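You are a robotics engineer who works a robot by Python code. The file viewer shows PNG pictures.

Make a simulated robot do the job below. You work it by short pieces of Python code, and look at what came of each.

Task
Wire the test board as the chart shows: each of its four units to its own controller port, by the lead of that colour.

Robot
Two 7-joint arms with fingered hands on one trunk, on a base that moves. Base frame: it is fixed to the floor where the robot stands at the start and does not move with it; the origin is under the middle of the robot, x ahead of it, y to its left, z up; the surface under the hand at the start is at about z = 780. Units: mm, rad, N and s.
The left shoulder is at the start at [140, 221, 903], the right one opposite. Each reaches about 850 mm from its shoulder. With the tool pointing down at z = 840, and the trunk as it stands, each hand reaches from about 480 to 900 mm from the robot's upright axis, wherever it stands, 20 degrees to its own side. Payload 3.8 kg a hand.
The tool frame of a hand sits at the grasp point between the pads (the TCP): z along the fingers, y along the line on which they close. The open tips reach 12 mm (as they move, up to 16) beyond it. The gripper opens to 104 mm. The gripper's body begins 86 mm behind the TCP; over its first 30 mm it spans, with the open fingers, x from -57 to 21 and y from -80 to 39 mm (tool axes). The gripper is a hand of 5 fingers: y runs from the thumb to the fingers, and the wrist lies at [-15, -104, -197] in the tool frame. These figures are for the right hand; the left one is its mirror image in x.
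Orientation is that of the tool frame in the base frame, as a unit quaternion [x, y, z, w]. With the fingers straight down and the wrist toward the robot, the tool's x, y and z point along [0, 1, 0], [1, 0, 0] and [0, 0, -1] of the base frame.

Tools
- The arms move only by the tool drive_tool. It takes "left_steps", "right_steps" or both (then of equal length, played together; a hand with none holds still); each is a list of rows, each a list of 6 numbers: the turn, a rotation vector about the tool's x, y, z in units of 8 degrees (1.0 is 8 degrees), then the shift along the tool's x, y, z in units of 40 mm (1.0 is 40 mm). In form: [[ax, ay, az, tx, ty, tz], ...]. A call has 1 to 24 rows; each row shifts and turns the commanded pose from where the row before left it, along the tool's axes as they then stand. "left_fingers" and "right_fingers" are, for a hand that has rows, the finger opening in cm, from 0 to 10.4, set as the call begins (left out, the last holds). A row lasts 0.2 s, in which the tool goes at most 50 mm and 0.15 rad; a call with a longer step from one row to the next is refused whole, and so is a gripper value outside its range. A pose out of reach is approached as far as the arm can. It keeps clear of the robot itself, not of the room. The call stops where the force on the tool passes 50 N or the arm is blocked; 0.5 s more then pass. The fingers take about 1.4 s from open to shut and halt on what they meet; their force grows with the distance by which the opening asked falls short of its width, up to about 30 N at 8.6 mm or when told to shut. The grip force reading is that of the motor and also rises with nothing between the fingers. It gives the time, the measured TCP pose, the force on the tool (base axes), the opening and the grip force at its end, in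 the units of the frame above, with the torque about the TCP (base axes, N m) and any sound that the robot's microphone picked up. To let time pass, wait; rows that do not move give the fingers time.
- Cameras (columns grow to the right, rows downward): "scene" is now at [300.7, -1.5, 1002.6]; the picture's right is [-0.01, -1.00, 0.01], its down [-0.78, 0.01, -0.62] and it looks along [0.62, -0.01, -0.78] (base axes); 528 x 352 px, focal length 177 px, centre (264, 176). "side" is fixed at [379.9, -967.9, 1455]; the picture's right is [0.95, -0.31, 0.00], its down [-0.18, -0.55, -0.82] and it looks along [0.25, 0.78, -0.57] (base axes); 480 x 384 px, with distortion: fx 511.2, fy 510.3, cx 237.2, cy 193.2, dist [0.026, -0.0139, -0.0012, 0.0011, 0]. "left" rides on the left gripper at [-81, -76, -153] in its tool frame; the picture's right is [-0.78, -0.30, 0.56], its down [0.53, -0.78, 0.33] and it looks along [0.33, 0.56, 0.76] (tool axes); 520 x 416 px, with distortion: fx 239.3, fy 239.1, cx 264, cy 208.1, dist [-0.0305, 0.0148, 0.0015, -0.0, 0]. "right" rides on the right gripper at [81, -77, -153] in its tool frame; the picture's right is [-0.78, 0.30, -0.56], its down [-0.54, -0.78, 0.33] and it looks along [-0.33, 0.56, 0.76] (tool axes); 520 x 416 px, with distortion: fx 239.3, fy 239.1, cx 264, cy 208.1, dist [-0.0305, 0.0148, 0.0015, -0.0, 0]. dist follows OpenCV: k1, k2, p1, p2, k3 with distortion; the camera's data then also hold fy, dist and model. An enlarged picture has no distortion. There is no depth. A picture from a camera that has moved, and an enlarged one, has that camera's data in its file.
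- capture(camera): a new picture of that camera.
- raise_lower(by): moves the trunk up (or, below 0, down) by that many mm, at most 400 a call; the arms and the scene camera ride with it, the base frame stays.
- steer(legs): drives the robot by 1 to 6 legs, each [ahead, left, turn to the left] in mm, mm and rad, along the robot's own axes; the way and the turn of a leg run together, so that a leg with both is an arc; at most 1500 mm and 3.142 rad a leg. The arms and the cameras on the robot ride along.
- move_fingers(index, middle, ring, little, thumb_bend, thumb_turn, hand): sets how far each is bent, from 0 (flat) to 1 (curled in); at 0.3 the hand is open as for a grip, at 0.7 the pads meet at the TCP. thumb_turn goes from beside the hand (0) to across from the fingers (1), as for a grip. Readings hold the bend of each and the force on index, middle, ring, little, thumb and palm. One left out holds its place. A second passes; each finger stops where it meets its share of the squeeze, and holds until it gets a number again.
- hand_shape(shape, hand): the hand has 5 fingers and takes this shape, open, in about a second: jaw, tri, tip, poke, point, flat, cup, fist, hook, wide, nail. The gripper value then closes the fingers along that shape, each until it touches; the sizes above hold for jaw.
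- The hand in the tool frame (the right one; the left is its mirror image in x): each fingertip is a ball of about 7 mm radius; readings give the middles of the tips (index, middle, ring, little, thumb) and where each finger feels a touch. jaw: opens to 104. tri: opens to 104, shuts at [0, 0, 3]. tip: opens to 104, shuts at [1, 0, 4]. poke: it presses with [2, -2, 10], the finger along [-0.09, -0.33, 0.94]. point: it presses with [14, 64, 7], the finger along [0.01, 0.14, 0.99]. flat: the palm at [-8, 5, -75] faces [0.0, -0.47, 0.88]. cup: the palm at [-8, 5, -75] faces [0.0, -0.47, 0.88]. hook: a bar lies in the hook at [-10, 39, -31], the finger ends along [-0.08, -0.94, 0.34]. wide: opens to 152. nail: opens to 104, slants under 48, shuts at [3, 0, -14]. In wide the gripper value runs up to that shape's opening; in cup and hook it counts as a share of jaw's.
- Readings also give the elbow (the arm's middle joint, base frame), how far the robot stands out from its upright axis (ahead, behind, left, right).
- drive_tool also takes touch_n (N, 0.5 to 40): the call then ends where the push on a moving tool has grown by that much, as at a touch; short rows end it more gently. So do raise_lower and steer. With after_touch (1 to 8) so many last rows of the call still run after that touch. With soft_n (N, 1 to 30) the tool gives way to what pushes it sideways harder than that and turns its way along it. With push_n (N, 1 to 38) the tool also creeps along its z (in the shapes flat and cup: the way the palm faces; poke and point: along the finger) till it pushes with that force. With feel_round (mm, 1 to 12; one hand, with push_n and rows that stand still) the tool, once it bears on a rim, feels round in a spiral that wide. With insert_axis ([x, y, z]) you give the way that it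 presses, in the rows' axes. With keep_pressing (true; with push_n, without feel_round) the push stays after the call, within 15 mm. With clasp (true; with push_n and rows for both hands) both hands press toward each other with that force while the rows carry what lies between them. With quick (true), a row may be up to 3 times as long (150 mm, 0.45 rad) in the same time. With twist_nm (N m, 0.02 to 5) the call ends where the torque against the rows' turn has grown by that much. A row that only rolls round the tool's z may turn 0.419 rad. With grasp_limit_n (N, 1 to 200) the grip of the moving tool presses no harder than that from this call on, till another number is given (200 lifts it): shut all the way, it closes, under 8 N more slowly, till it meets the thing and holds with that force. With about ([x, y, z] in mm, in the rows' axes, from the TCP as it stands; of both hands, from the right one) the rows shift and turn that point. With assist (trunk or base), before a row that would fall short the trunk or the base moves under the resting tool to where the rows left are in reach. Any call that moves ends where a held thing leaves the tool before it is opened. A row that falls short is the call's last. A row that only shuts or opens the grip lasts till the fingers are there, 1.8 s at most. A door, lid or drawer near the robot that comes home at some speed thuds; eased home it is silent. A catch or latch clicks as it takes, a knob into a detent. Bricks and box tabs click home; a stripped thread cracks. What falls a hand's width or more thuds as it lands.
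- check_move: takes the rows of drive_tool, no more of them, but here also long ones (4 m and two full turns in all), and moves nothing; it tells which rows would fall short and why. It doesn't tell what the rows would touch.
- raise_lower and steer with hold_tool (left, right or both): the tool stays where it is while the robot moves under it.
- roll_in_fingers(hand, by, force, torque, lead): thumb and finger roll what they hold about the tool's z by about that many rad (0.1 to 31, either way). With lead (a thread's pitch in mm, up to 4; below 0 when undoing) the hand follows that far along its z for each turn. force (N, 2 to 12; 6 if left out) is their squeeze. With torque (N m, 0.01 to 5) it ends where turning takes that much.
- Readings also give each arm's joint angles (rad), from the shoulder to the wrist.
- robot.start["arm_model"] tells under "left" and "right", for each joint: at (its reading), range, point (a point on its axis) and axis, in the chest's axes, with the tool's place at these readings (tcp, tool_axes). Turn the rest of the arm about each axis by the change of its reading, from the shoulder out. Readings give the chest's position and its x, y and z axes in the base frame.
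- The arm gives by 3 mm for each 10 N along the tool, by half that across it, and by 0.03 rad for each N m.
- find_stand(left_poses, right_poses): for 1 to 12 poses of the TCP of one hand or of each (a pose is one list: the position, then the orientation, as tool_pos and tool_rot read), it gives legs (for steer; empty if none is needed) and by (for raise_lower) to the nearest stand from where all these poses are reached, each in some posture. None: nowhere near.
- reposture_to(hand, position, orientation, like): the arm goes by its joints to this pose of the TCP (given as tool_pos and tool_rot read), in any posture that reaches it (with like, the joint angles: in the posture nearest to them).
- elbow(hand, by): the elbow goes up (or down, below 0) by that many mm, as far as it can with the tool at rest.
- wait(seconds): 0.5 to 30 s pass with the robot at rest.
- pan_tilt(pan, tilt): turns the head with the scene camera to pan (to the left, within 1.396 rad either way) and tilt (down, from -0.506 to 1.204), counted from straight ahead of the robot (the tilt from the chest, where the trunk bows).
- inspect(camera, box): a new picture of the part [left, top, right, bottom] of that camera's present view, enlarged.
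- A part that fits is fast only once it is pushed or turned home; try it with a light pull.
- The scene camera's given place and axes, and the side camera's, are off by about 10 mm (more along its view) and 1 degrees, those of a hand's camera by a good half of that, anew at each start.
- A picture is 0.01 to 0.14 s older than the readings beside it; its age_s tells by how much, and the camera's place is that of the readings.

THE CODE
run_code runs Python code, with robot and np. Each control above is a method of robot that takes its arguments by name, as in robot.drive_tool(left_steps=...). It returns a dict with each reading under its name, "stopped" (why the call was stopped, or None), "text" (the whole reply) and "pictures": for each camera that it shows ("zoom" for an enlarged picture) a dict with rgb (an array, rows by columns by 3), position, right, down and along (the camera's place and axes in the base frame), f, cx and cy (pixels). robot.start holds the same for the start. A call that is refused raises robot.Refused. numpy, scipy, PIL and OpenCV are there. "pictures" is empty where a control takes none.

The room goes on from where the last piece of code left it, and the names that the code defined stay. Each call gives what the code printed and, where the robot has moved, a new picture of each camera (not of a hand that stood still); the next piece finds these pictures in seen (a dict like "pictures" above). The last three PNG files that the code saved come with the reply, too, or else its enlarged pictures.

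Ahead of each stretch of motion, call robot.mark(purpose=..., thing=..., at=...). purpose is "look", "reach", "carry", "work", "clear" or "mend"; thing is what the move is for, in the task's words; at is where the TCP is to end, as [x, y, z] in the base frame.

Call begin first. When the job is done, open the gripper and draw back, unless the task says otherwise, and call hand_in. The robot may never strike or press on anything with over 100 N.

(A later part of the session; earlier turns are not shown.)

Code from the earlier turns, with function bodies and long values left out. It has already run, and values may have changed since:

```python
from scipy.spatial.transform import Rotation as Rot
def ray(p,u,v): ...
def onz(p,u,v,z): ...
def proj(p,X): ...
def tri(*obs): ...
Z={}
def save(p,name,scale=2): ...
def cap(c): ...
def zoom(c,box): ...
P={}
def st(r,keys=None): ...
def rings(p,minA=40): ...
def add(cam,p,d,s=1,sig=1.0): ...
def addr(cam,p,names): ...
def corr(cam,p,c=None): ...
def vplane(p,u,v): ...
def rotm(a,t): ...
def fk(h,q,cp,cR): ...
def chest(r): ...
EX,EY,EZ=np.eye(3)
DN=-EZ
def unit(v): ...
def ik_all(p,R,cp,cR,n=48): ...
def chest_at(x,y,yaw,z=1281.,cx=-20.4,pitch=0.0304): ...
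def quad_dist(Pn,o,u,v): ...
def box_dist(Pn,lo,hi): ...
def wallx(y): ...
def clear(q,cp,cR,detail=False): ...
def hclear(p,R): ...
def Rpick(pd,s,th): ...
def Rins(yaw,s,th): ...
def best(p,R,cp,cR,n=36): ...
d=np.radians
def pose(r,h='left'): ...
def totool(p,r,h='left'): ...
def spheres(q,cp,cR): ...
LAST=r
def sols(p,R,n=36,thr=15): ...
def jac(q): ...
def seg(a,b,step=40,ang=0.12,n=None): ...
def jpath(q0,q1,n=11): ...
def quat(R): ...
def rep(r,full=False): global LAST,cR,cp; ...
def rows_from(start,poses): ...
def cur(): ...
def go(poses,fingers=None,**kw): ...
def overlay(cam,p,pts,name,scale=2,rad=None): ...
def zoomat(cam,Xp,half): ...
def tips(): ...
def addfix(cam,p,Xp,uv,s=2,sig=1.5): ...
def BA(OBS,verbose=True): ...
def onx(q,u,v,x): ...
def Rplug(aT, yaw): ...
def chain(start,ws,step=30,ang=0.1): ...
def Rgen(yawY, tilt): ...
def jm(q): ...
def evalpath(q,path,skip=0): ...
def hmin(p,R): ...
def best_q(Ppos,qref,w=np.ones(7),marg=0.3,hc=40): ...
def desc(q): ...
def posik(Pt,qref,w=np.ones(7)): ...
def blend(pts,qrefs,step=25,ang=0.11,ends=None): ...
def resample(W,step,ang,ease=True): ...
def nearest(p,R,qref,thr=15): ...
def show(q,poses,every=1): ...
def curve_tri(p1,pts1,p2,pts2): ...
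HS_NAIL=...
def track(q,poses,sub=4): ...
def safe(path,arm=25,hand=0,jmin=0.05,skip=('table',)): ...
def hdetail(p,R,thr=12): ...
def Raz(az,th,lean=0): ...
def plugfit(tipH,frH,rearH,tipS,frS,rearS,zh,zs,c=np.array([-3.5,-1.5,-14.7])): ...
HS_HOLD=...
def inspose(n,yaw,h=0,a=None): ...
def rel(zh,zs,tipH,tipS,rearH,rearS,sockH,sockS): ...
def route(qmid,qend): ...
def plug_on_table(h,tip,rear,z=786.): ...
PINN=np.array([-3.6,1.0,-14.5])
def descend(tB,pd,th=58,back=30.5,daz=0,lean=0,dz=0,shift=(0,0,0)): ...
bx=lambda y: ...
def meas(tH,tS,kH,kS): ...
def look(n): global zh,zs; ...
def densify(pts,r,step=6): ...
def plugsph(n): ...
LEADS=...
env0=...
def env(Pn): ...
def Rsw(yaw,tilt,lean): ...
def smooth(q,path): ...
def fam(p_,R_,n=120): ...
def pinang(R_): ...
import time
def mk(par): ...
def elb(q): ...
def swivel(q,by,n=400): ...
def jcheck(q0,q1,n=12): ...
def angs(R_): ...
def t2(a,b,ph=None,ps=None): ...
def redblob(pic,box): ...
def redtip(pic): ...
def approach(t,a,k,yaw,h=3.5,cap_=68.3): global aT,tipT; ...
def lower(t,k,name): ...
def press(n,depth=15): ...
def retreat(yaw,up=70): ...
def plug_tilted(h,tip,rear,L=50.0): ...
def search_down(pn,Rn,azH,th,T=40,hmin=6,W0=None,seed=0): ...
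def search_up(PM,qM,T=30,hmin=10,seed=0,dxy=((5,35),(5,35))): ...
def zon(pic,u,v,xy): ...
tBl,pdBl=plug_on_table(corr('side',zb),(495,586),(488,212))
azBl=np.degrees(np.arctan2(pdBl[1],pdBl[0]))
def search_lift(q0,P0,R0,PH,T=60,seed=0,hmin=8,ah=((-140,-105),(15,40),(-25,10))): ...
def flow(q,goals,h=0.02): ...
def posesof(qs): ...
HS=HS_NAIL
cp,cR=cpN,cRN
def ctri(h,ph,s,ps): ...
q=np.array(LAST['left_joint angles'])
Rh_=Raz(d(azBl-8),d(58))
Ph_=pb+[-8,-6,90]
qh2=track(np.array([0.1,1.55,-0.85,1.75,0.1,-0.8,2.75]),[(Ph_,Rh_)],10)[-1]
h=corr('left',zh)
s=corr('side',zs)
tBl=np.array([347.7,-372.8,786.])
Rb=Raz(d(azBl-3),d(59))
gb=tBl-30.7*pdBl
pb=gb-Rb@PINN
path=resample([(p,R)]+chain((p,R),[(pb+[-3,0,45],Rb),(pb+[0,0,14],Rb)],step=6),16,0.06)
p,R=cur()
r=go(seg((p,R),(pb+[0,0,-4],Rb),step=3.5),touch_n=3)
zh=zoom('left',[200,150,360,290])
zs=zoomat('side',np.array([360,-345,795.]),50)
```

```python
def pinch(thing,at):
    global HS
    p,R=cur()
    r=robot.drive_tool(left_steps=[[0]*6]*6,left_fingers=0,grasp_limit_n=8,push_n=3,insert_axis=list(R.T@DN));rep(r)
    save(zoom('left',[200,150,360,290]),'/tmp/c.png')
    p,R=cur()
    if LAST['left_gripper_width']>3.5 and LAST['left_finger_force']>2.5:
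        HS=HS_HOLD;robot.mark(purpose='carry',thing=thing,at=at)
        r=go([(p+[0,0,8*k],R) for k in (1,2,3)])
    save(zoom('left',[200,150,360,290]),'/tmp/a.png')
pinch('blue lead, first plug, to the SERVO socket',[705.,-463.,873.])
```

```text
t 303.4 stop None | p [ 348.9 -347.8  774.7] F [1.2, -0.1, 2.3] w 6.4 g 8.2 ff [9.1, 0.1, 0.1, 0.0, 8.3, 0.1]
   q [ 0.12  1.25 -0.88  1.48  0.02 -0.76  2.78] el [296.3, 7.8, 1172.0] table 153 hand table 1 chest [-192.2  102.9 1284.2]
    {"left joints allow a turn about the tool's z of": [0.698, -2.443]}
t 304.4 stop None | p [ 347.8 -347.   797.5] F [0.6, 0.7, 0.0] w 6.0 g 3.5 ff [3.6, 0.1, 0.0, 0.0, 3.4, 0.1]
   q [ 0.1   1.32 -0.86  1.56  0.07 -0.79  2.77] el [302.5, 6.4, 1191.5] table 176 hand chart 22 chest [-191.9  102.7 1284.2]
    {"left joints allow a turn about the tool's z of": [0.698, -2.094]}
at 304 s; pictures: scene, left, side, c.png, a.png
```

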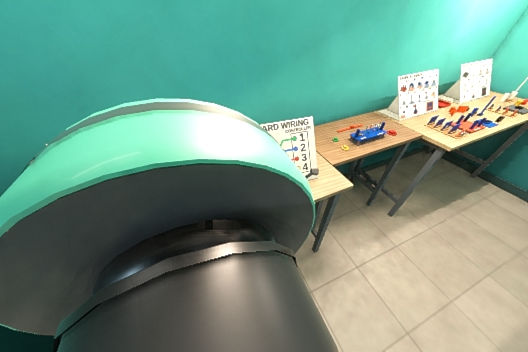

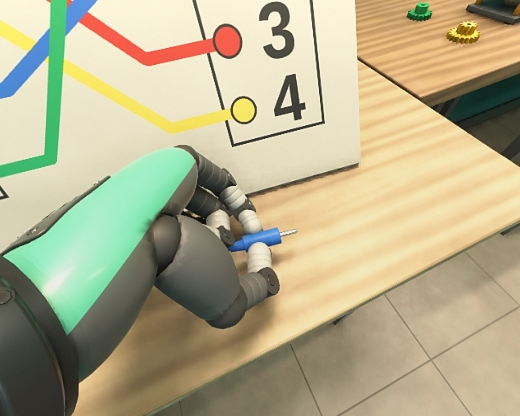

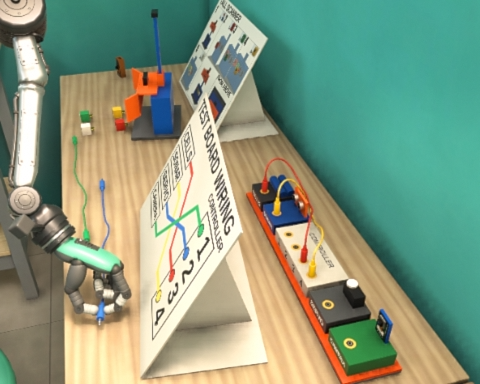

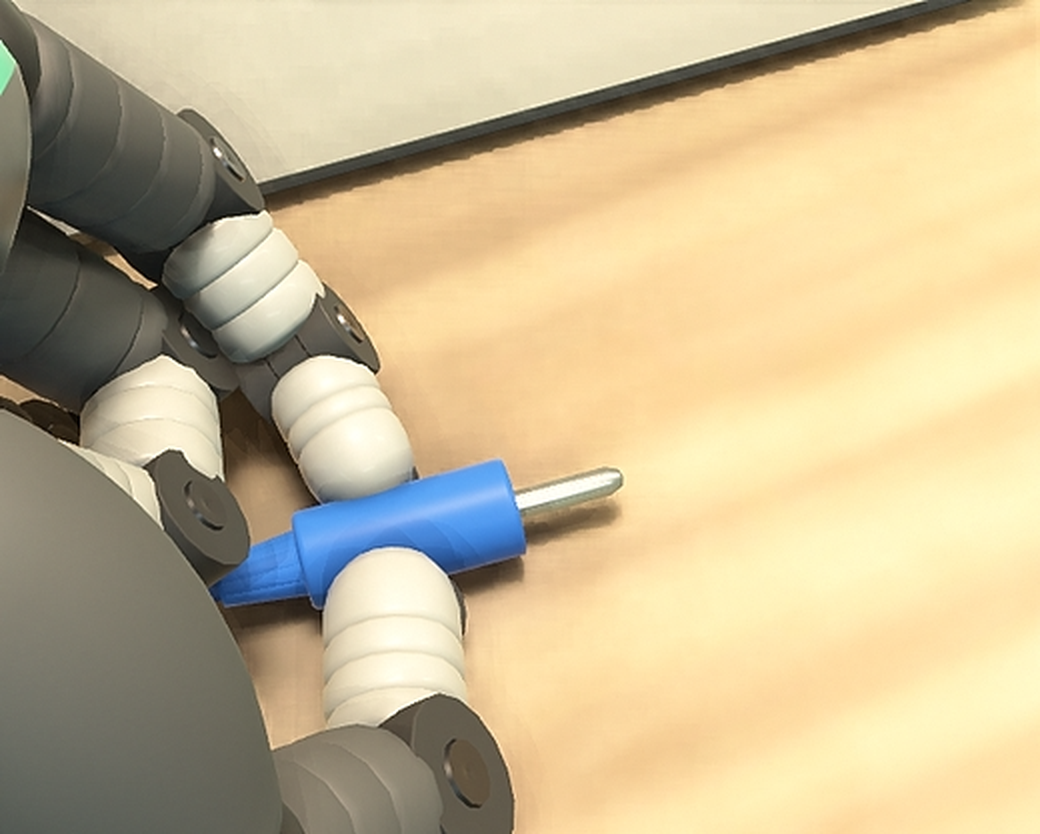

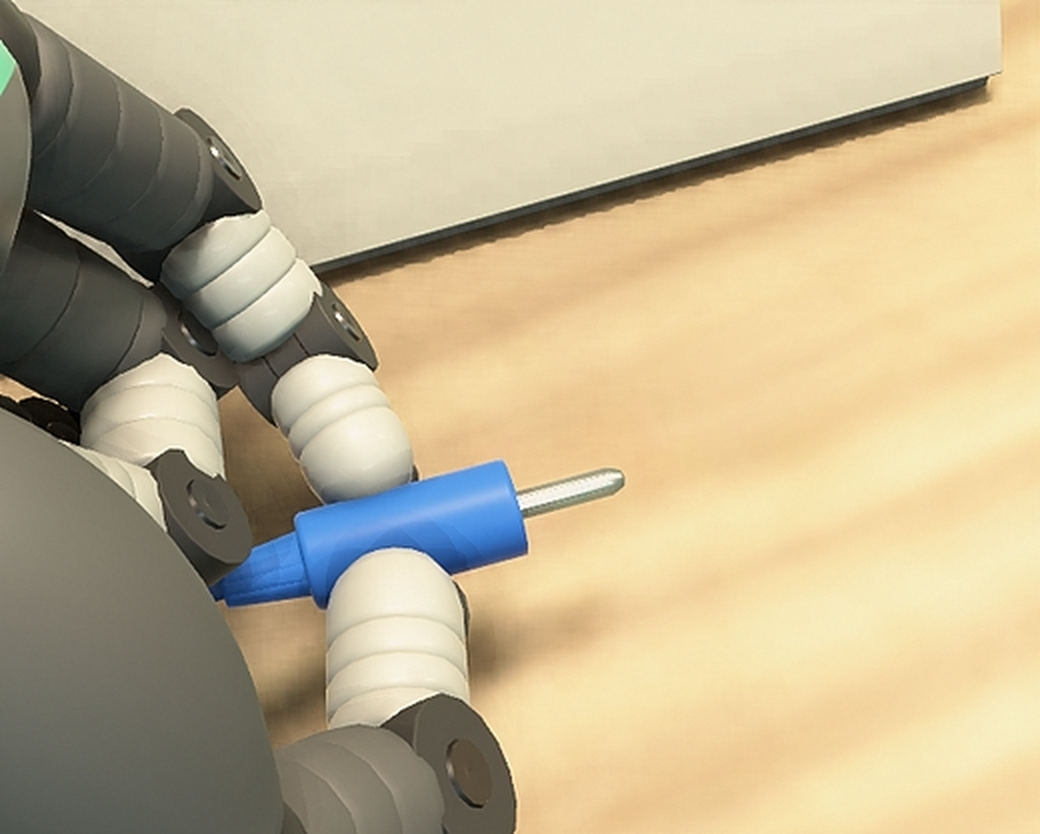

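```python
cpN,cRN=cp.copy(),cR.copy();tipT=np.array([-30,-2,2.]);aT=unit(np.array([-0.92,-0.02,0.38]))
for by in (-245,-215,-195,-160):
    cp,cR=chest_at(bx(by),by,-1.612);print('base',by)
    for n in ('SERVO','CAMERA','p2','p1'):
        HS=HS_HOLD;o=[]
        for yaw in (-40,-46,-52):
            pI,RI=inspose(n,yaw,-15);qI=track(posik(pI,np.array([0.04,1.5,-1.75,1.46,1.66,1.45,-1.26])),[(pI,RI)],10)[-1];c=hclear(pI,RI);c.pop('table');k=min(c,key=c.get)
            o.append((yaw,int(clear(qI,cp,cR)),round(jm(qI),2),k,c[k],c['red'],c['yellow']))
        print('  ',n,o)
    HS=HS_NAIL
    for x,y,az in ((690,-715,-125),(710,-755,-120)):
        Rn=Raz(d(az),d(59));pn=np.array([x,y,790.])-Rn@PINN;print('   pick',x,y,best(pn,Rn,cp,cR),{k:v for k,v in hclear(pn,Rn).items() if v<50})
cp,cR=cpN,cRN;HS=HS_HOLD
```

```text
base -245
   SERVO [(-40, 31, np.float64(0.68), 'yellow', -1, 23, -1), (-46, 43, np.float64(0.67), 'yellow', -4, 12, -4), (-52, 54, np.float64(0.66), 'yellow', -4, 2, -4)]
   CAMERA [(-40, 37, np.float64(0.89), 'board', 8, 38, 24), (-46, 48, np.float64(0.89), 'board', 8, 22, 11), (-52, 59, np.float64(0.88), 'yellow', 0, 7, 0)]
   p2 [(-40, 19, np.float64(0.28), 'board', 8, 16, 24), (-46, 29, np.float64(0.26), 'board', 8, 19, 14), (-52, 40, np.float64(0.24), 'yellow', 5, 5, 5)]
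   p1 [(-40, 15, np.float64(0.18), 'yellow', -2, 23, -2), (-46, 25, np.float64(0.16), 'yellow', -5, 10, -5), (-52, 34, np.float64(0.14), 'yellow', -4, -3, -4)]
   pick 690 -715 (np.float64(67.8247051686434), array([ 1.06,  1.22, -2.09,  1.1 , -0.79, -0.24, -2.63])) {'table': 2, 'board': 35, 'parts': 33}
   pick 710 -755 (np.float64(61.97851729172868), array([ 1.05,  1.08, -2.06,  0.87,  2.54,  0.15,  0.43])) {'table': 2}
base -215
   SERVO [(-40, 30, np.float64(0.76), 'yellow', -1, 23, -1), (-46, 41, np.float64(0.75), 'yellow', -4, 12, -4), (-52, 53, np.float64(0.74), 'yellow', -4, 2, -4)]
   CAMERA [(-40, 35, np.float64(0.94), 'board', 8, 38, 24), (-46, 46, np.float64(0.97), 'board', 8, 22, 11), (-52, 58, np.float64(0.96), 'yellow', 0, 7, 0)]
   p2 [(-40, 18, np.float64(0.36), 'board', 8, 16, 24), (-46, 29, np.float64(0.35), 'board', 8, 19, 14), (-52, 40, np.float64(0.33), 'yellow', 5, 5, 5)]
   p1 [(-40, 14, np.float64(0.26), 'yellow', -2, 23, -2), (-46, 25, np.float64(0.24), 'yellow', -5, 10, -5), (-52, 36, np.float64(0.22), 'yellow', -4, -3, -4)]
   pick 690 -715 (np.float64(59.07446345951678), array([ 1.06,  1.13, -2.07,  0.98, -0.8 , -0.18, -2.59])) {'table': 2, 'board': 35, 'parts': 33}
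   pick 710 -755 (np.float64(47.14562503523803), array([ 1.11,  0.93, -2.28,  0.68, -1.03, -0.11, -2.08])) {'table': 2}
base -195
   SERVO [(-40, 29, np.float64(0.81), 'yellow', -1, 23, -1), (-46, 40, np.float64(0.81), 'yellow', -4, 12, -4), (-52, 52, np.float64(0.8), 'yellow', -4, 2, -4)]
   CAMERA [(-40, 34, np.float64(0.96), 'board', 8, 38, 24), (-46, 45, np.float64(0.99), 'board', 8, 22, 11), (-52, 56, np.float64(0.98), 'yellow', 0, 7, 0)]
   p2 [(-40, 17, np.float64(0.41), 'board', 8, 16, 24), (-46, 28, np.float64(0.4), 'board', 8, 19, 14), (-52, 40, np.float64(0.38), 'yellow', 5, 5, 5)]
   p1 [(-40, 14, np.float64(0.31), 'yellow', -2, 23, -2), (-46, 25, np.float64(0.3), 'yellow', -5, 10, -5), (-52, 36, np.float64(0.28), 'yellow', -4, -3, -4)]
   pick 690 -715 (np.float64(51.858011829860104), array([ 1.05,  1.07, -2.05,  0.88, -0.87, -0.14, -2.5 ])) {'table': 2, 'board': 35, 'parts': 33}
   pick 710 -755 (np.float64(29.00283405659883), array([ 1.05,  0.83, -2.24,  0.49, -1.92, -0.08, -1.16])) {'table': 2}
base -160
   SERVO [(-40, 27, np.float64(0.9), 'yellow', -1, 23, -1), (-46, 38, np.float64(0.9), 'yellow', -4, 12, -4), (-52, 50, np.float64(0.89), 'yellow', -4, 2, -4)]
   CAMERA [(-40, 32, np.float64(0.99), 'board', 8, 38, 24), (-46, 43, np.float64(1.01), 'board', 8, 22, 11), (-52, 54, np.float64(0.99), 'yellow', 0, 7, 0)]
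   p2 [(-40, 17, np.float64(0.51), 'board', 8, 16, 24), (-46, 27, np.float64(0.5), 'board', 8, 19, 14), (-52, 39, np.float64(0.48), 'yellow', 5, 5, 5)]
   p1 [(-40, 13, np.float64(0.41), 'yellow', -2, 23, -2), (-46, 24, np.float64(0.39), 'yellow', -5, 10, -5), (-52, 35, np.float64(0.37), 'yellow', -4, -3, -4)]
   pick 690 -715 (np.float64(34.40591035748916), array([ 1.03,  0.92, -2.03,  0.65, -1.67, -0.07, -1.66])) {'table': 2, 'board': 35, 'parts': 33}
   pick 710 -755 (-999, None) {'table': 2}
at 304 s; pictures: none, as the robot has not moved
```

```python
cp,cR=chest_at(bx(-235),-235,-1.612);HS=HS_HOLD;print(HS_HOLD)
for n in ('SERVO','p1'):
  for th in (60,68):
    a_=np.array([-np.sin(d(th)),-0.02,np.cos(d(th))]);tp=np.array([-1.3,-2,-8.5])+31*a_
    tipT=tp
    for yaw in (-20,-26,-32,-38,-44,-50):
        pI,RI=inspose(n,yaw,-15,unit(a_));qI=track(posik(pI,np.array([0.04,1.5,-1.75,1.46,1.66,1.45,-1.26])),[(pI,RI)],10)[-1]
        print(n,th,yaw,'arm',int(clear(qI,cp,cR)),[(k,v,c) for k,v,c in hdetail(pI,RI,9) if k not in('board','table')],{k:v for k,v in hclear(pI,RI).items() if k in('chart','gusset')})
cp,cR=cpN,cRN;tipT=np.array([-30,-2,2.])
```

```text
[[  15.  -104.  -197.    48. ]
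 [  15.   -71.  -153.    46. ]
 [  15.   -35.  -118.    32. ]
 [  -8.    33.   -80.    10. ]
 [  10.    32.   -78.    10. ]
 [  40.    25.   -82.    12. ]
 [ -87.6  -88.  -168.    26. ]
 [  -3.   -33.   -78.    15. ]
 [  -2.   -44.   -56.    11. ]
 [  -2.   -40.   -38.     9. ]
 [  -2.   -35.   -21.     9. ]
 [  -3.    45.   -34.     9. ]
 [  -3.    30.   -16.     8. ]
 [  10.    30.   -27.     9. ]
 [  26.    28.   -35.     9. ]
 [  42.    22.   -45.     9. ]
 [  42.     0.   -45.     8. ]]
SERVO 60 -20 arm 2 [('gusset', [15.0, -104.0, -197.0], -32), ('gusset', [-87.6, -88.0, -168.0], 0)] {'chart': 17, 'gusset': -32}
SERVO 60 -26 arm 11 [('gusset', [15.0, -104.0, -197.0], -26), ('gusset', [-87.6, -88.0, -168.0], -17)] {'chart': 30, 'gusset': -26}
SERVO 60 -32 arm 22 [('gusset', [15.0, -104.0, -197.0], -9), ('gusset', [-87.6, -88.0, -168.0], -18), ('yellow', [-2.0, -44.0, -56.0], 7)] {'chart': 43, 'gusset': -18}
SERVO 60 -38 arm 34 [('gusset', [-87.6, -88.0, -168.0], 3), ('yellow', [-2.0, -44.0, -56.0], 2)] {'chart': 58, 'gusset': 3}
SERVO 60 -44 arm 46 [('yellow', [-2.0, -44.0, -56.0], -2)] {'chart': 73, 'gusset': 23}
SERVO 60 -50 arm 59 [('yellow', [-3.0, -33.0, -78.0], 3), ('yellow', [-2.0, -44.0, -56.0], -2)] {'chart': 89, 'gusset': 44}
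SERVO 68 -20 arm -4 [('gusset', [15.0, -104.0, -197.0], -37), ('gusset', [-87.6, -88.0, -168.0], 0)] {'chart': 17, 'gusset': -37}
SERVO 68 -26 arm 0 [('gusset', [15.0, -104.0, -197.0], -39), ('gusset', [15.0, -71.0, -153.0], 8), ('gusset', [-87.6, -88.0, -168.0], -16)] {'chart': 30, 'gusset': -39}
SERVO 68 -32 arm 12 [('gusset', [15.0, -104.0, -197.0], -19), ('gusset', [-87.6, -88.0, -168.0], -18), ('yellow', [-2.0, -44.0, -56.0], 7)] {'chart': 44, 'gusset': -19}
SERVO 68 -38 arm 26 [('gusset', [15.0, -104.0, -197.0], 2), ('gusset', [-87.6, -88.0, -168.0], 1), ('yellow', [-2.0, -44.0, -56.0], 1), ('yellow', [-2.0, -40.0, -38.0], 9)] {'chart': 59, 'gusset': 1}
SERVO 68 -44 arm 37 [('yellow', [-2.0, -44.0, -56.0], -3)] {'chart': 75, 'gusset': 17}
SERVO 68 -50 arm 48 [('yellow', [-3.0, -33.0, -78.0], 4), ('yellow', [-2.0, -44.0, -56.0], -5), ('red', [15.0, -71.0, -153.0], 7)] {'chart': 91, 'gusset': 35}
p1 60 -20 arm -7 [('chart', [15.0, -104.0, -197.0], -1)] {'chart': -1, 'gusset': 41}
p1 60 -26 arm 1 [] {'chart': 11, 'gusset': 43}
p1 60 -32 arm 10 [('yellow', [-2.0, -44.0, -56.0], 6)] {'chart': 25, 'gusset': 46}
p1 60 -38 arm 19 [('yellow', [-2.0, -44.0, -56.0], 1)] {'chart': 40, 'gusset': 51}
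p1 60 -44 arm 29 [('yellow', [-2.0, -44.0, -56.0], -2)] {'chart': 55, 'gusset': 56}
p1 60 -50 arm 39 [('yellow', [-3.0, -33.0, -78.0], 4), ('yellow', [-2.0, -44.0, -56.0], -2)] {'chart': 71, 'gusset': 63}
p1 68 -20 arm -15 [('chart', [15.0, -104.0, -197.0], -1)] {'chart': -1, 'gusset': 38}
p1 68 -26 arm -7 [] {'chart': 11, 'gusset': 40}
p1 68 -32 arm 1 [('yellow', [-2.0, -44.0, -56.0], 7)] {'chart': 25, 'gusset': 44}
p1 68 -38 arm 10 [('yellow', [-2.0, -44.0, -56.0], 1), ('yellow', [-2.0, -40.0, -38.0], 8)] {'chart': 41, 'gusset': 49}
p1 68 -44 arm 21 [('yellow', [-2.0, -44.0, -56.0], -4), ('yellow', [-2.0, -40.0, -38.0], 9)] {'chart': 57, 'gusset': 56}
p1 68 -50 arm 31 [('yellow', [-3.0, -33.0, -78.0], 4), ('yellow', [-2.0, -44.0, -56.0], -5), ('red', [15.0, -71.0, -153.0], 2)] {'chart': 75, 'gusset': 63}
at 304 s; pictures: none, as the robot has not moved
```

```python
zc=zoom('side',[130,190,290,384]);save(zc,'/tmp/a.png');print(zc['rgb'].shape)
print(list(Z.keys()),list(P.keys()) if isinstance(P,dict) else None)
```

```text
(384, 480, 3)
['blueL', 'greenR', 'board', 'rend', 'ports', 'servo', 'greenL', 'blueR', 'under', 'hiRboard', 'hiLboard', 'side_l', 'side_b', 'cornerS', 'cornerL', 'cornerH', 'hand_open', 'knee', 'rhand', 'h1', 's1', 'h1t', 'h2', 's2', 'h2b', 's3', 'h3', 's4', 'h4', 's5', 'h5', 's6', 'h6', 's6b', 'h7', 's7', 's8', 's8b', 'h8', 's9', 'h9', 's10', 'h10', 's11', 'h11', 's12', 'h12', 's13', 'h13', 's14', 'c14', 'hB', 'leadS', 'leadH'] ['panL', 'panR', 'hi_scene', 'hi_R', 'hi_L', 'hi_side', 'back', 'hov1']
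at 304 s; pictures: a.png
```

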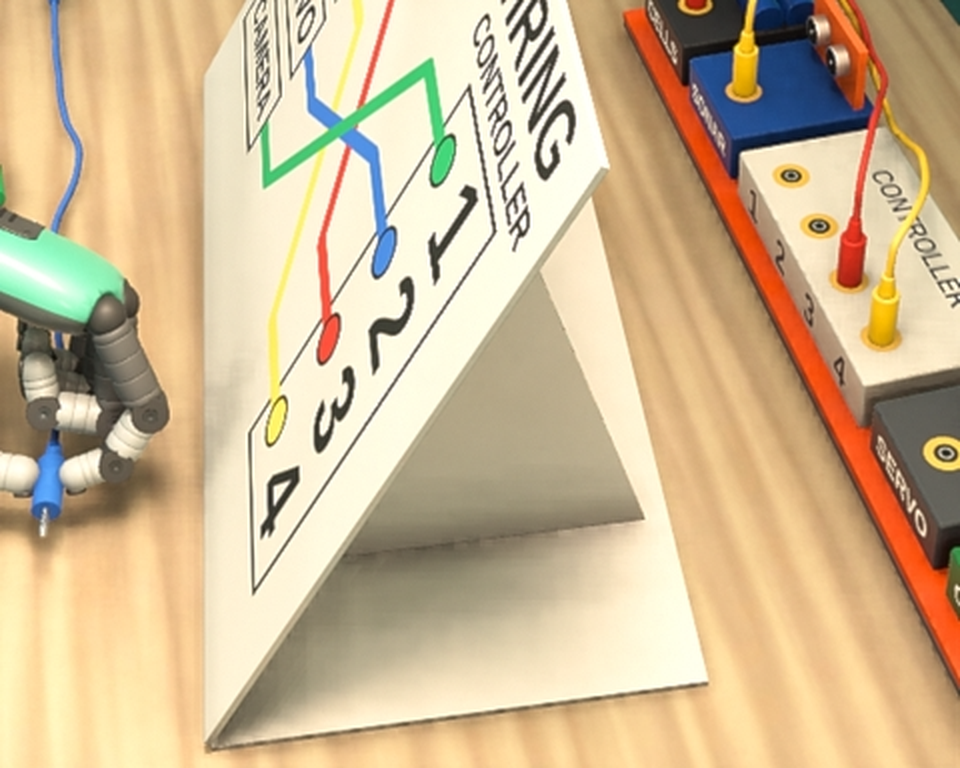

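```python
s=corr('side',zc)
A_=onz(s,645/2,518/2,783);B_=onz(s,345/2,557/2,783);print('gusset base',A_,B_,'foot',onz(s,707/2,683/2,783),onz(s,215/2,747/2,783),onz(s,593/2,203/2,783))
n_=unit(np.cross(A_-B_,EZ));o,dd=ray(s,541/2,272/2);C_=o+dd*((A_-o)@n_)/(dd@n_);print('on slope',C_)
u_=unit((A_-B_)*[1,1,0]);print('dir',u_,'slope',(C_[2]-783)/((A_-C_)@u_))
```

```text
gusset base [ 581.85 -420.15  783.  ] [ 457.7  -400.59  783.  ] foot [ 577.16 -504.88  783.  ] [ 391.58 -473.18  783.  ] [ 625.1  -220.77  783.  ]
on slope [ 540.59 -413.65  928.11]
dir [ 0.99 -0.16  0.  ] slope 3.4735090989965784
at 304 s; pictures: none, as the robot has not moved
```

```python
def tri_dist(Pn,A,B,C):
    A,B,C=map(lambda v:np.array(v,float),(A,B,C));n_=unit(np.cross(B-A,C-A));dn=(Pn-A)@n_;Q=Pn-dn[:,None]*n_
    ins=np.ones(len(Pn),bool);de=np.full(len(Pn),1e9)
    for a,b in((A,B),(B,C),(C,A)):
        ins&=(np.cross(b-a,Q-a)@n_>=0);t=np.clip((Pn-a)@(b-a)/((b-a)@(b-a)),0,1);de=np.minimum(de,np.linalg.norm(Pn-a-t[:,None]*(b-a),axis=1))
    return np.where(ins,np.abs(dn),de)
def env(Pn):
    D=env0(Pn)
    D['gusset']=np.minimum(tri_dist(Pn,(400,-391,783),(583,-420,783),(526,-411,985)),tri_dist(Pn,(441,-144,783),(625,-173,783),(568,-164,985)))-2
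    D['table']=np.minimum(D['table'],quad_dist(Pn,np.array([391,-473,783.]),np.array([186,-32,0.]),np.array([69,414,0.])))
    for k,S in LEADS.items(): D[k]=(np.linalg.norm(Pn[:,None,:]-S[None,:,:3],axis=2)-S[None,:,3]).min(1)
    return D
cp,cR=chest_at(bx(-235),-235,-1.612)
for n in ('SERVO','CAMERA','p2','p1'):
  for th in (68,):
    a_=np.array([-np.sin(d(th)),-0.02,np.cos(d(th))]);tipT=np.array([-1.3,-2,-8.5])+31*a_
    for yaw in (-26,-30,-34,-38,-44,-50):
        pI,RI=inspose(n,yaw,-15,unit(a_));qI=track(posik(pI,np.array([0.04,1.5,-1.75,1.46,1.66,1.45,-1.26])),[(pI,RI)],10)[-1];c=clear(qI,cp,cR,True)
        print(n,th,yaw,'arm',min(c,key=c.get),int(min(c.values())),{k:v for k,v in hclear(pI,RI).items() if k in('chart','gusset','yellow','red','table')})
cp,cR=cpN,cRN;tipT=np.array([-30,-2,2.])
```

```text
SERVO 68 -26 arm chart 6 {'chart': 30, 'gusset': 46, 'table': 5, 'yellow': 12, 'red': 41}
SERVO 68 -30 arm chart 12 {'chart': 39, 'gusset': 52, 'table': 5, 'yellow': 9, 'red': 39}
SERVO 68 -34 arm chart 19 {'chart': 48, 'gusset': 53, 'table': 5, 'yellow': 5, 'red': 35}
SERVO 68 -38 arm chart 26 {'chart': 59, 'gusset': 52, 'table': 5, 'yellow': 1, 'red': 28}
SERVO 68 -44 arm chart 37 {'chart': 75, 'gusset': 51, 'table': 7, 'yellow': -3, 'red': 17}
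SERVO 68 -50 arm chart 48 {'chart': 91, 'gusset': 53, 'table': 7, 'yellow': -5, 'red': 7}
CAMERA 68 -26 arm chart 11 {'chart': 37, 'gusset': 9, 'table': 5, 'yellow': 57, 'red': 76}
CAMERA 68 -30 arm chart 18 {'chart': 47, 'gusset': 19, 'table': 5, 'yellow': 48, 'red': 67}
CAMERA 68 -34 arm chart 24 {'chart': 56, 'gusset': 29, 'table': 5, 'yellow': 39, 'red': 56}
CAMERA 68 -38 arm chart 31 {'chart': 66, 'gusset': 38, 'table': 5, 'yellow': 30, 'red': 45}
CAMERA 68 -44 arm chart 42 {'chart': 82, 'gusset': 53, 'table': 7, 'yellow': 16, 'red': 28}
CAMERA 68 -50 arm chart 54 {'chart': 99, 'gusset': 68, 'table': 7, 'yellow': 4, 'red': 12}
p2 68 -26 arm chart -5 {'chart': 15, 'gusset': -23, 'table': 5, 'yellow': 36, 'red': 9}
p2 68 -30 arm chart 0 {'chart': 24, 'gusset': -10, 'table': 5, 'yellow': 33, 'red': 11}
p2 68 -34 arm chart 7 {'chart': 34, 'gusset': 1, 'table': 5, 'yellow': 31, 'red': 14}
p2 68 -38 arm chart 14 {'chart': 44, 'gusset': 9, 'table': 5, 'yellow': 28, 'red': 16}
p2 68 -44 arm chart 24 {'chart': 60, 'gusset': 22, 'table': 5, 'yellow': 19, 'red': 19}
p2 68 -50 arm chart 35 {'chart': 77, 'gusset': 36, 'table': 7, 'yellow': 9, 'red': 11}
p1 68 -26 arm chart -7 {'chart': 11, 'gusset': -12, 'table': 5, 'yellow': 12, 'red': 39}
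p1 68 -30 arm chart -1 {'chart': 21, 'gusset': -3, 'table': 5, 'yellow': 9, 'red': 41}
p1 68 -34 arm chart 4 {'chart': 30, 'gusset': 7, 'table': 5, 'yellow': 5, 'red': 38}
p1 68 -38 arm chart 10 {'chart': 41, 'gusset': 17, 'table': 5, 'yellow': 1, 'red': 29}
p1 68 -44 arm chart 21 {'chart': 57, 'gusset': 32, 'table': 5, 'yellow': -4, 'red': 15}
p1 68 -50 arm chart 31 {'chart': 75, 'gusset': 42, 'table': 7, 'yellow': -5, 'red': 2}
at 304 s; pictures: none, as the robot has not moved
```

```python
p,R=cur();q=np.array(LAST['left_joint angles']);aT=unit(np.array([-0.87,-0.05,0.49]))
B2=np.array([111.7,-235]);cp2,cR2=chest_at(*B2,-1.612,z=1283)
PH=np.array([312,-455,1238.]);RH=Raz(d(-135),d(28),d(-10))
best_=[]
for Pc,qc in (([335,-395,900],[0.1,1.6,-0.9,1.6,0.3,0.0,2.4]),([335,-400,900],[-0.1,1.65,-0.85,1.55,0.5,0.0,2.3]),([335,-405,930],[-0.1,1.75,-0.85,1.55,0.7,0.0,2.1])):
    cp,cR=cpN,cRN
    qc=posik(np.array(Pc,float),np.array(qc,float),np.array([1,1,1,1,30,30,30.]))
    qs=flow(q,[qc]);W=posesof(qs)
    Pm=W[-1][0]*0.6+PH*0.4;Rm=W[-1][1]@Rot.from_rotvec(Rot.from_matrix(W[-1][1].T@RH).as_rotvec()*0.55).as_matrix()
    d0=(p-W[0][0],Rot.from_matrix(W[0][1].T@R).as_rotvec());W=[(a+d0[0],b@Rot.from_rotvec(d0[1]).as_matrix()) for a,b in W]
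    path=resample(W+chain(W[-1],[(Pm,Rm),(PH,RH)],step=10),21,0.09)
    m,qs=smooth(q,path);print(len(path),round(m,2),min(jm(x) for x in qs).round(2),min(min(hclear(*w).values()) for w in path),angs(W[-1][1]),qs[-1])
    qH=qs[-1];cp,cR=cp2,cR2;P2,R2=fk('left',qH,cp,cR)[:2]
    pI,RI=inspose('SERVO',-38,26);qI=track(posik(pI,np.array([0.04,1.64,-1.75,1.6,1.8,1.3,-1.26])),[(pI,RI)],10)[-1]
    land=blend([P2+[20,-5,-40],[672,-700,1130],[715,-600,1040],[730,-510,955],pI],[qH,None,0.6*qH+0.4*qI,None,qI],step=24,ang=0.11,ends=(R2,RI))
    e=evalpath(qH,land);qd=track(e['q'],[inspose('SERVO',-38,-15)],10)[-1];print('    ',P2.round(),e,'deep',int(clear(qd,cp,cR)))
    best_.append(path)
cp,cR=cpN,cRN
```

```text
25 0.63 0.0 22 (-130, 50, 6) [ 0.66  1.96 -0.86  1.75 -0.05  0.11  3.  ]
     [ 624. -766. 1236.] {'jm': np.float64(0.0), 'arm': -23, 'hand': 17, 'err': np.float64(0.0), 'q': array([ 1.93,  2.56, -2.51,  1.78,  0.28,  0.34, -0.56])} deep -25
25 0.66 0.0 20 (-126, 47, 10) [ 0.66  1.96 -0.86  1.75 -0.05  0.11  3.  ]
     [ 624. -766. 1236.] {'jm': np.float64(0.0), 'arm': -23, 'hand': 17, 'err': np.float64(0.0), 'q': array([ 1.93,  2.56, -2.51,  1.78,  0.28,  0.34, -0.56])} deep -25
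25 0.37 0.23 21 (-130, 47, 7) [ 0.53  2.01 -0.79  1.75  0.56  0.12  2.44]
     [ 624. -766. 1236.] {'jm': np.float64(0.02), 'arm': -21, 'hand': 17, 'err': np.float64(0.0), 'q': array([ 1.92,  2.55, -2.52,  1.78,  0.33,  0.35, -0.6 ])} deep -25
at 304 s; pictures: none, as the robot has not moved
```

```python
def search_lift2(PH,Pcs,T=80,seed=0):
    p,R=cur();q=np.array(LAST['left_joint angles']);rng=np.random.default_rng(seed);heads=[]
    for Pc,qc in Pcs:
        qc=posik(np.array(Pc,float),np.array(qc,float),np.array([1,1,1,1,30,30,30.]));qs=flow(q,[qc]);W=posesof(qs)
        d0=(p-W[0][0],Rot.from_matrix(W[0][1].T@R).as_rotvec());W=[(a+d0[0],b@Rot.from_rotvec(d0[1]).as_matrix()) for a,b in W][::3]
        heads.append(W);print('head',W[-1][0].round(),angs(W[-1][1]),qs[-1])
    res=[];t0=time.time()
    while time.time()-t0<T:
        i=rng.integers(len(heads));W=heads[i];a0=np.array(angs(W[-1][1]),float)
        aH=np.array([rng.uniform(-152,-128),rng.uniform(18,38),rng.uniform(-18,15)]);u=rng.uniform(0.15,0.45)
        am=a0+(aH-a0)*rng.uniform(0.4,1.2)+rng.normal(0,1,3)*[6,5,8];Pm=W[-1][0]+(PH-W[-1][0])*u+[rng.uniform(-15,5),rng.uniform(-60,10),0]
        path=resample(W+chain(W[-1],[(Pm,Raz(*[d(v) for v in am])),(PH,Raz(*[d(v) for v in aH]))],step=12),22,0.09)
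        m,qs=smooth(q,path)
        res.append(dict(i=i,m=round(m,2),j=round(min(jm(x) for x in qs[2:]),2),n=len(path),am=am.round(),aH=aH.round(),q=qs[-1],path=path))
    good=[x for x in res if x['j']>0.12 and x['q'][5]>0.4 and x['q'][0]<0.1 and x['q'][2]<0];good.sort(key=lambda x:x['m']+0.02*x['n']);print(len(res),len(good))
    for x in good[:8]: print({k:v for k,v in x.items() if k!='path'})
    return good,res
good,res=search_lift2(PH,[([335,-395,880],[0.0,1.55,-0.85,1.5,0.4,0.0,2.35]),([335,-400,900],[-0.1,1.65,-0.85,1.55,0.5,0.0,2.3]),([335,-405,930],[-0.1,1.75,-0.85,1.55,0.7,0.0,2.1]),([335,-405,900],[-0.3,1.7,-0.8,1.5,0.6,0.0,2.3])])
```

```text
head [ 335. -393.  877.] (-128, 47, 9) [ 0.13  1.51 -0.84  1.44  0.28 -0.01  2.48]
head [ 338. -390.  880.] (-124, 48, 10) [ 0.2   1.55 -0.9   1.48  0.42 -0.05  2.39]
head [ 337. -402.  924.] (-130, 47, 7) [ 0.07  1.63 -0.76  1.53  0.73 -0.01  2.07]
head [ 334. -404.  899.] (-124, 41, 13) [-0.03  1.53 -0.65  1.46  0.37 -0.    2.53]
592 56
{'i': np.int64(2), 'm': np.float64(0.12), 'j': np.float64(0.28), 'n': 24, 'am': array([-135.,   45.,   -0.]), 'aH': array([-143.,   30.,    2.]), 'q': array([-0.03,  2.28, -0.6 ,  1.55,  0.79,  0.55,  2.6 ])}
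{'i': np.int64(2), 'm': np.float64(0.12), 'j': np.float64(0.31), 'n': 24, 'am': array([-139.,   32.,    3.]), 'aH': array([-138.,   25.,    6.]), 'q': array([ 0.03,  2.25, -0.62,  1.61,  0.83,  0.47,  2.66])}
{'i': np.int64(2), 'm': np.float64(0.12), 'j': np.float64(0.35), 'n': 24, 'am': array([-134.,   31.,   10.]), 'aH': array([-148.,   19.,    0.]), 'q': array([ 0.01,  2.09, -0.58,  1.46,  0.79,  0.68,  2.55])}
{'i': np.int64(2), 'm': np.float64(0.12), 'j': np.float64(0.25), 'n': 24, 'am': array([-144.,   30.,    1.]), 'aH': array([-150.,   37.,    1.]), 'q': array([-0.09,  2.25, -0.51,  1.42,  0.5 ,  0.66,  2.76])}
{'i': np.int64(2), 'm': np.float64(0.12), 'j': np.float64(0.21), 'n': 25, 'am': array([-135.,   17.,   16.]), 'aH': array([-138.,   20.,   13.]), 'q': array([-0.05,  2.28, -0.63,  1.56,  0.88,  0.58,  2.79])}
{'i': np.int64(2), 'm': np.float64(0.12), 'j': np.float64(0.25), 'n': 25, 'am': array([-138.,   37.,   -0.]), 'aH': array([-144.,   34.,   -3.]), 'q': array([-0.03,  2.31, -0.6 ,  1.57,  0.84,  0.52,  2.47])}
{'i': np.int64(2), 'm': np.float64(0.12), 'j': np.float64(0.32), 'n': 25, 'am': array([-142.,   30.,   -2.]), 'aH': array([-139.,   22.,    5.]), 'q': array([ 0.1 ,  2.18, -0.63,  1.59,  0.76,  0.47,  2.68])}
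{'i': np.int64(2), 'm': np.float64(0.12), 'j': np.float64(0.29), 'n': 25, 'am': array([-135.,   40.,   -1.]), 'aH': array([-142.,   25.,    5.]), 'q': array([ 0.02,  2.2 , -0.59,  1.53,  0.7 ,  0.55,  2.72])}
at 304 s; pictures: none, as the robot has not moved
```

```python
def eval_land(qH,n,yaw,mid):
    P2,R2=fk('left',qH,cp,cR)[:2]
    pI,RI=inspose(n,yaw,26);qI=track(posik(pI,np.array([0.04,1.64,-1.75,1.6,1.8,1.3,-1.26])),[(pI,RI)],10)[-1]
    land=blend([P2+[20,-5,-40]]+mid+[pI],[qH,None,0.6*qH+0.4*qI,None,qI],step=24,ang=0.11,ends=(R2,RI))
    e=evalpath(qH,land);qd=track(e['q'],[inspose(n,yaw,-15)],10)[-1];return e,int(clear(qd,cp,cR))
cp,cR=cp2,cR2
for i,x in enumerate(good[:16]):
    print(i,x['m'],x['j'],x['n'],x['aH'],x['q'],eval_land(x['q'],'SERVO',-38,[[672,-700,1130],[720,-600,1040],[735,-510,955]]))
cp,cR=cpN,cRN
```

```text
0 0.12 0.28 24 [-143.   30.    2.] [-0.03  2.28 -0.6   1.55  0.79  0.55  2.6 ] ({'jm': np.float64(0.01), 'arm': 21, 'hand': 17, 'err': np.float64(0.0), 'q': array([ 1.14,  1.9 , -2.44,  1.78,  1.57,  0.94, -1.26])}, 38)
1 0.12 0.31 24 [-138.   25.    6.] [ 0.03  2.25 -0.62  1.61  0.83  0.47  2.66] ({'jm': np.float64(0.02), 'arm': -12, 'hand': 17, 'err': np.float64(0.0), 'q': array([ 1.87,  2.49, -2.54,  1.78,  0.55,  0.38, -0.77])}, -25)
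2 0.12 0.35 24 [-148.   19.    0.] [ 0.01  2.09 -0.58  1.46  0.79  0.68  2.55] ({'jm': np.float64(0.21), 'arm': 33, 'hand': 17, 'err': np.float64(0.0), 'q': array([ 1.01,  1.86, -2.36,  1.78,  1.62,  0.99, -1.26])}, 38)
3 0.12 0.25 24 [-150.   37.    1.] [-0.09  2.25 -0.51  1.42  0.5   0.66  2.76] ({'jm': np.float64(0.02), 'arm': -12, 'hand': 17, 'err': np.float64(0.0), 'q': array([ 1.86,  2.49, -2.54,  1.78,  0.56,  0.38, -0.77])}, -25)
4 0.12 0.21 25 [-138.   20.   13.] [-0.05  2.28 -0.63  1.56  0.88  0.58  2.79] ({'jm': np.float64(0.0), 'arm': 25, 'hand': 17, 'err': np.float64(0.0), 'q': array([ 1.42,  2.05, -2.57,  1.78,  1.41,  0.78, -1.25])}, 38)
5 0.12 0.25 25 [-144.   34.   -3.] [-0.03  2.31 -0.6   1.57  0.84  0.52  2.47] ({'jm': np.float64(0.02), 'arm': 26, 'hand': 17, 'err': np.float64(0.0), 'q': array([ 1.27,  1.96, -2.51,  1.78,  1.51,  0.87, -1.26])}, 38)
6 0.12 0.32 25 [-139.   22.    5.] [ 0.1   2.18 -0.63  1.59  0.76  0.47  2.68] ({'jm': np.float64(0.01), 'arm': -7, 'hand': 17, 'err': np.float64(0.0), 'q': array([ 1.83,  2.45, -2.55,  1.78,  0.68,  0.4 , -0.86])}, -24)
7 0.12 0.29 25 [-142.   25.    5.] [ 0.02  2.2  -0.59  1.53  0.7   0.55  2.72] ({'jm': np.float64(0.02), 'arm': -12, 'hand': 17, 'err': np.float64(0.0), 'q': array([ 1.86,  2.49, -2.54,  1.78,  0.56,  0.38, -0.78])}, -25)
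8 0.14 0.31 24 [-152.   32.    1.] [-0.16  2.26 -0.54  1.38  0.71  0.76  2.61] ({'jm': np.float64(0.21), 'arm': 33, 'hand': 17, 'err': np.float64(0.0), 'q': array([ 1.  ,  1.86, -2.35,  1.78,  1.62,  0.99, -1.26])}, 38)
9 0.15 0.21 24 [-144.   26.   11.] [-0.18  2.34 -0.6   1.44  0.83  0.73  2.8 ] ({'jm': np.float64(0.24), 'arm': 34, 'hand': 17, 'err': np.float64(0.0), 'q': array([ 0.96,  1.84, -2.32,  1.78,  1.63,  1.01, -1.26])}, 38)
10 0.12 0.35 26 [-144.   29.   -1.] [ 0.04  2.2  -0.59  1.55  0.71  0.52  2.59] ({'jm': np.float64(0.02), 'arm': -13, 'hand': 17, 'err': np.float64(0.0), 'q': array([ 1.87,  2.49, -2.54,  1.78,  0.55,  0.38, -0.77])}, -25)
11 0.17 0.14 24 [-140.   29.    8.] [-0.16  2.43 -0.64  1.54  0.98  0.64  2.66] ({'jm': np.float64(0.27), 'arm': 35, 'hand': 17, 'err': np.float64(0.0), 'q': array([ 0.88,  1.83, -2.27,  1.78,  1.65,  1.03, -1.26])}, 39)
12 0.19 0.35 24 [-151.   33.   -5.] [ 0.05  2.12 -0.53  1.46  0.47  0.6   2.62] ({'jm': np.float64(0.0), 'arm': -1, 'hand': 17, 'err': np.float64(0.0), 'q': array([ 1.79,  2.41, -2.56,  1.78,  0.8 ,  0.43, -0.95])}, -25)
13 0.2 0.27 24 [-140.   27.    2.] [-0.03  2.29 -0.63  1.59  0.95  0.53  2.52] ({'jm': np.float64(0.08), 'arm': 30, 'hand': 17, 'err': np.float64(0.0), 'q': array([ 1.22,  1.93, -2.48,  1.78,  1.53,  0.9 , -1.26])}, 38)
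14 0.2 0.15 24 [-142.   38.   -4.] [-0.08  2.41 -0.63  1.62  1.    0.49  2.37] ({'jm': np.float64(0.11), 'arm': 31, 'hand': 17, 'err': np.float64(0.0), 'q': array([ 1.17,  1.91, -2.46,  1.78,  1.56,  0.93, -1.26])}, 38)
15 0.2 0.16 24 [-142.   27.   13.] [-0.22  2.4  -0.63  1.46  0.89  0.74  2.82] ({'jm': np.float64(0.27), 'arm': 35, 'hand': 17, 'err': np.float64(0.0), 'q': array([ 0.84,  1.82, -2.23,  1.78,  1.66,  1.05, -1.26])}, 39)
at 304 s; pictures: none, as the robot has not moved
```

```python
x=good[9];path=x['path'];safe(path,hand=12)
r=go(path[:9],fingers=0,grasp_limit_n=17);print('pred',track(q,path[:9])[-1])
ok=np.abs(np.array(LAST['left_joint angles'])-track(q,path[:9])[-1]).max()<0.35 and LAST['left_gripper_width']>2.5
if ok:
    p,R=cur();rest=path[9:];safe(rest,hand=12);r=go(rest)
save(zoom('left',[200,150,360,290]),'/tmp/a.png');save(cap('side'),'/tmp/b.png')
```

```text
check: rows 24 arm 183 hand 21 jm 0.21 err 0.0 q_end [-0.18  2.34 -0.6   1.44  0.83  0.73  2.8 ]
t 306.6 stop None | p [ 335.2 -403.2  936.1] F [0.6, -0.4, 0.1] w 5.6 g 7.2 ff [6.8, 0.0, 0.0, 0.0, 6.8, 0.0]
   q [ 0.09  1.66 -0.78  1.55  0.61  0.    2.24] el [320.4, 14.8, 1292.7] chart 187 hand chart 70 chest [-192.1  102.7 1284.2]
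    {"left joints allow a turn about the tool's z of": [0.0, 0.0]}
pred [-0.01  1.67 -0.69  1.54  0.8   0.02  2.05]
check: rows 15 arm 189 hand 78 jm 0.13 err 0.0 q_end [-0.12  2.27 -0.57  1.44  0.69  0.69  2.87]
t 310.0 stop None | p [ 312.8 -454.9 1236.5] F [-0.5, 0.4, -0.8] w 5.0 g 8.0 ff [6.5, 0.0, 0.0, 0.0, 6.2, 0.0]
   q [-0.18  2.33 -0.59  1.44  0.81  0.74  2.82] el [246.2, -23.4, 1460.0] self 223 hand chart 220 chest [-192.7  102.5 1283.5]
    {"left joints allow a turn about the tool's z of": [1.396, -0.175]}
at 312 s; pictures: scene, left, side, a.png, b.png
```

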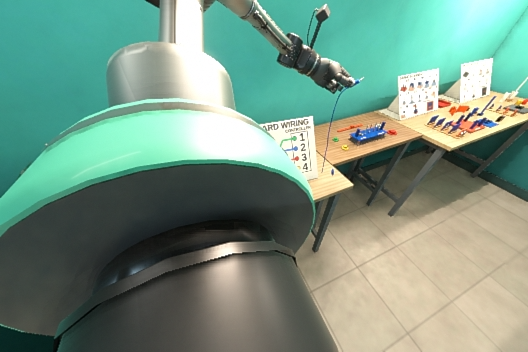

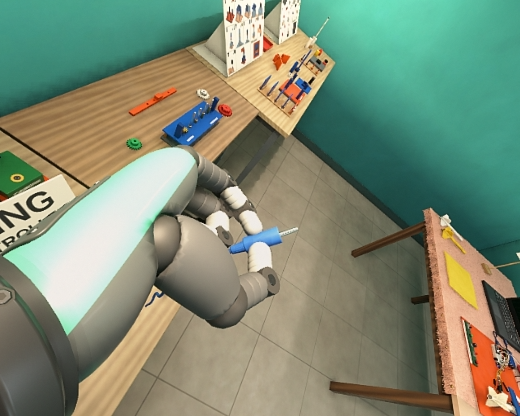

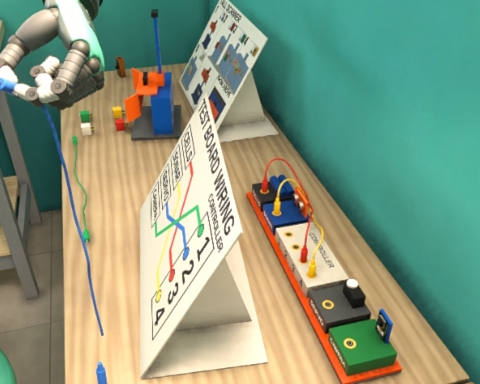

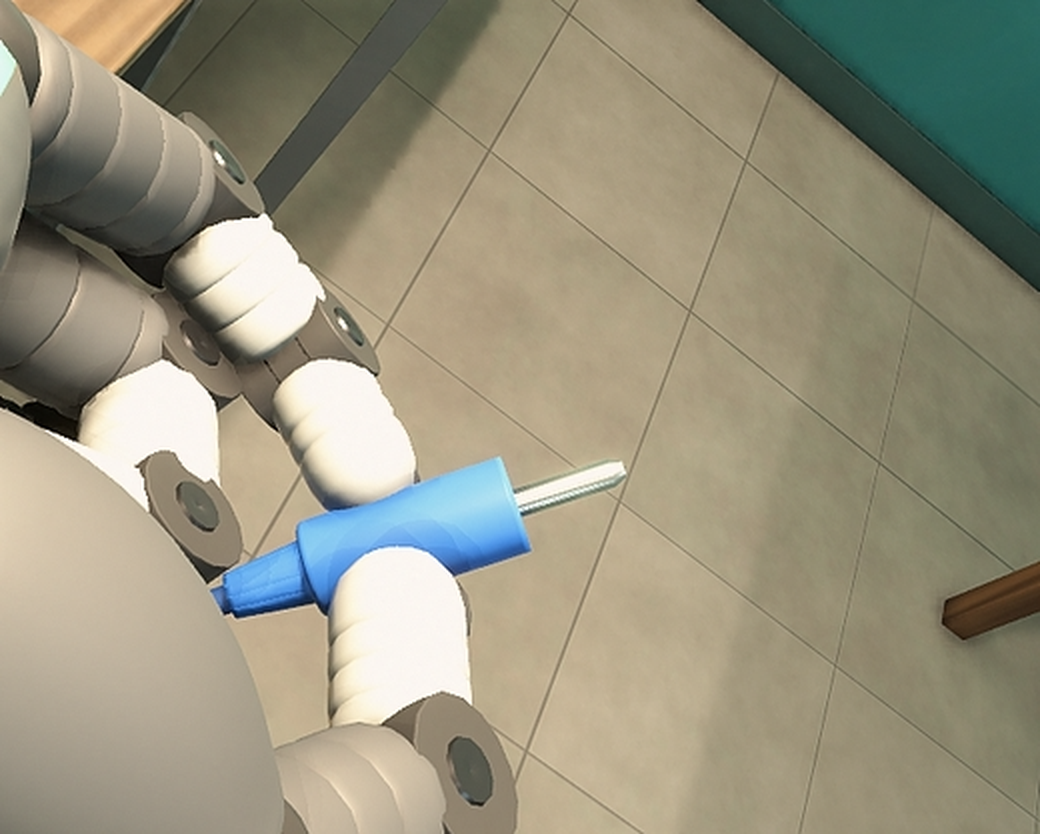

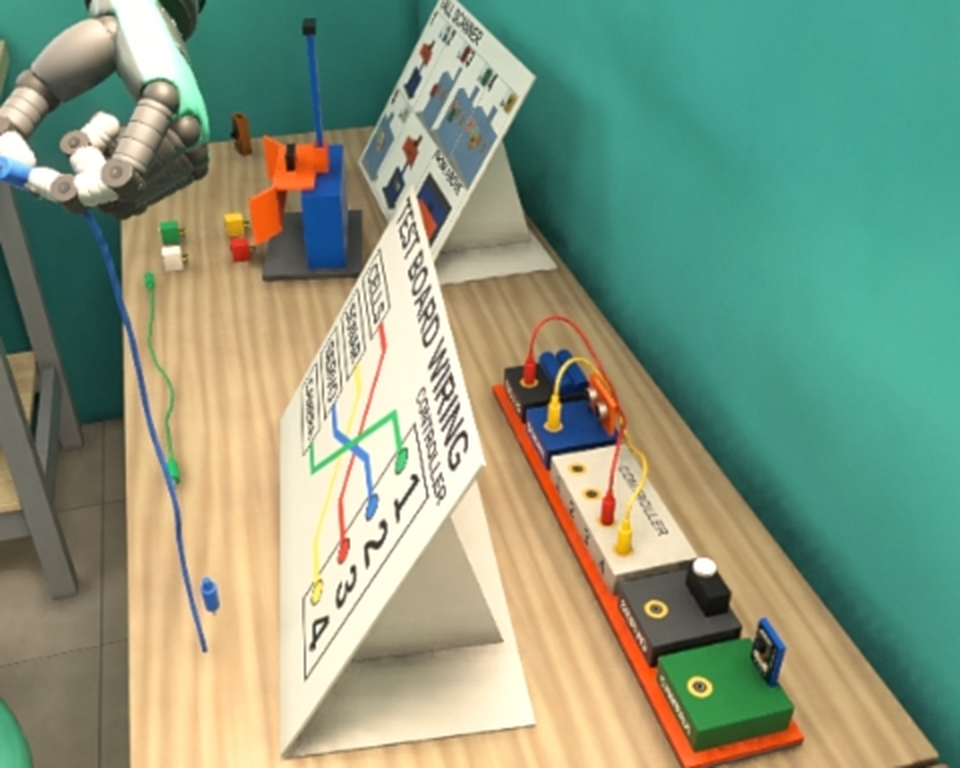

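```python
import inspect as _i
print(LAST['robot x, y, heading'],cp,cur()[0],LAST['stands out'])
save(cap('side'),'/tmp/a.png');save(cap('scene'),'/tmp/b.png');save(cap('left'),'/tmp/c.png')
```

```text
[-194.5, 82.0, -1.625] [-192.7  102.5 1283.5] [ 312.8 -454.9 1236.5] [538.0, 364.0, 669.0, 547.0]
at 318 s; pictures: a.png, b.png, c.png
```

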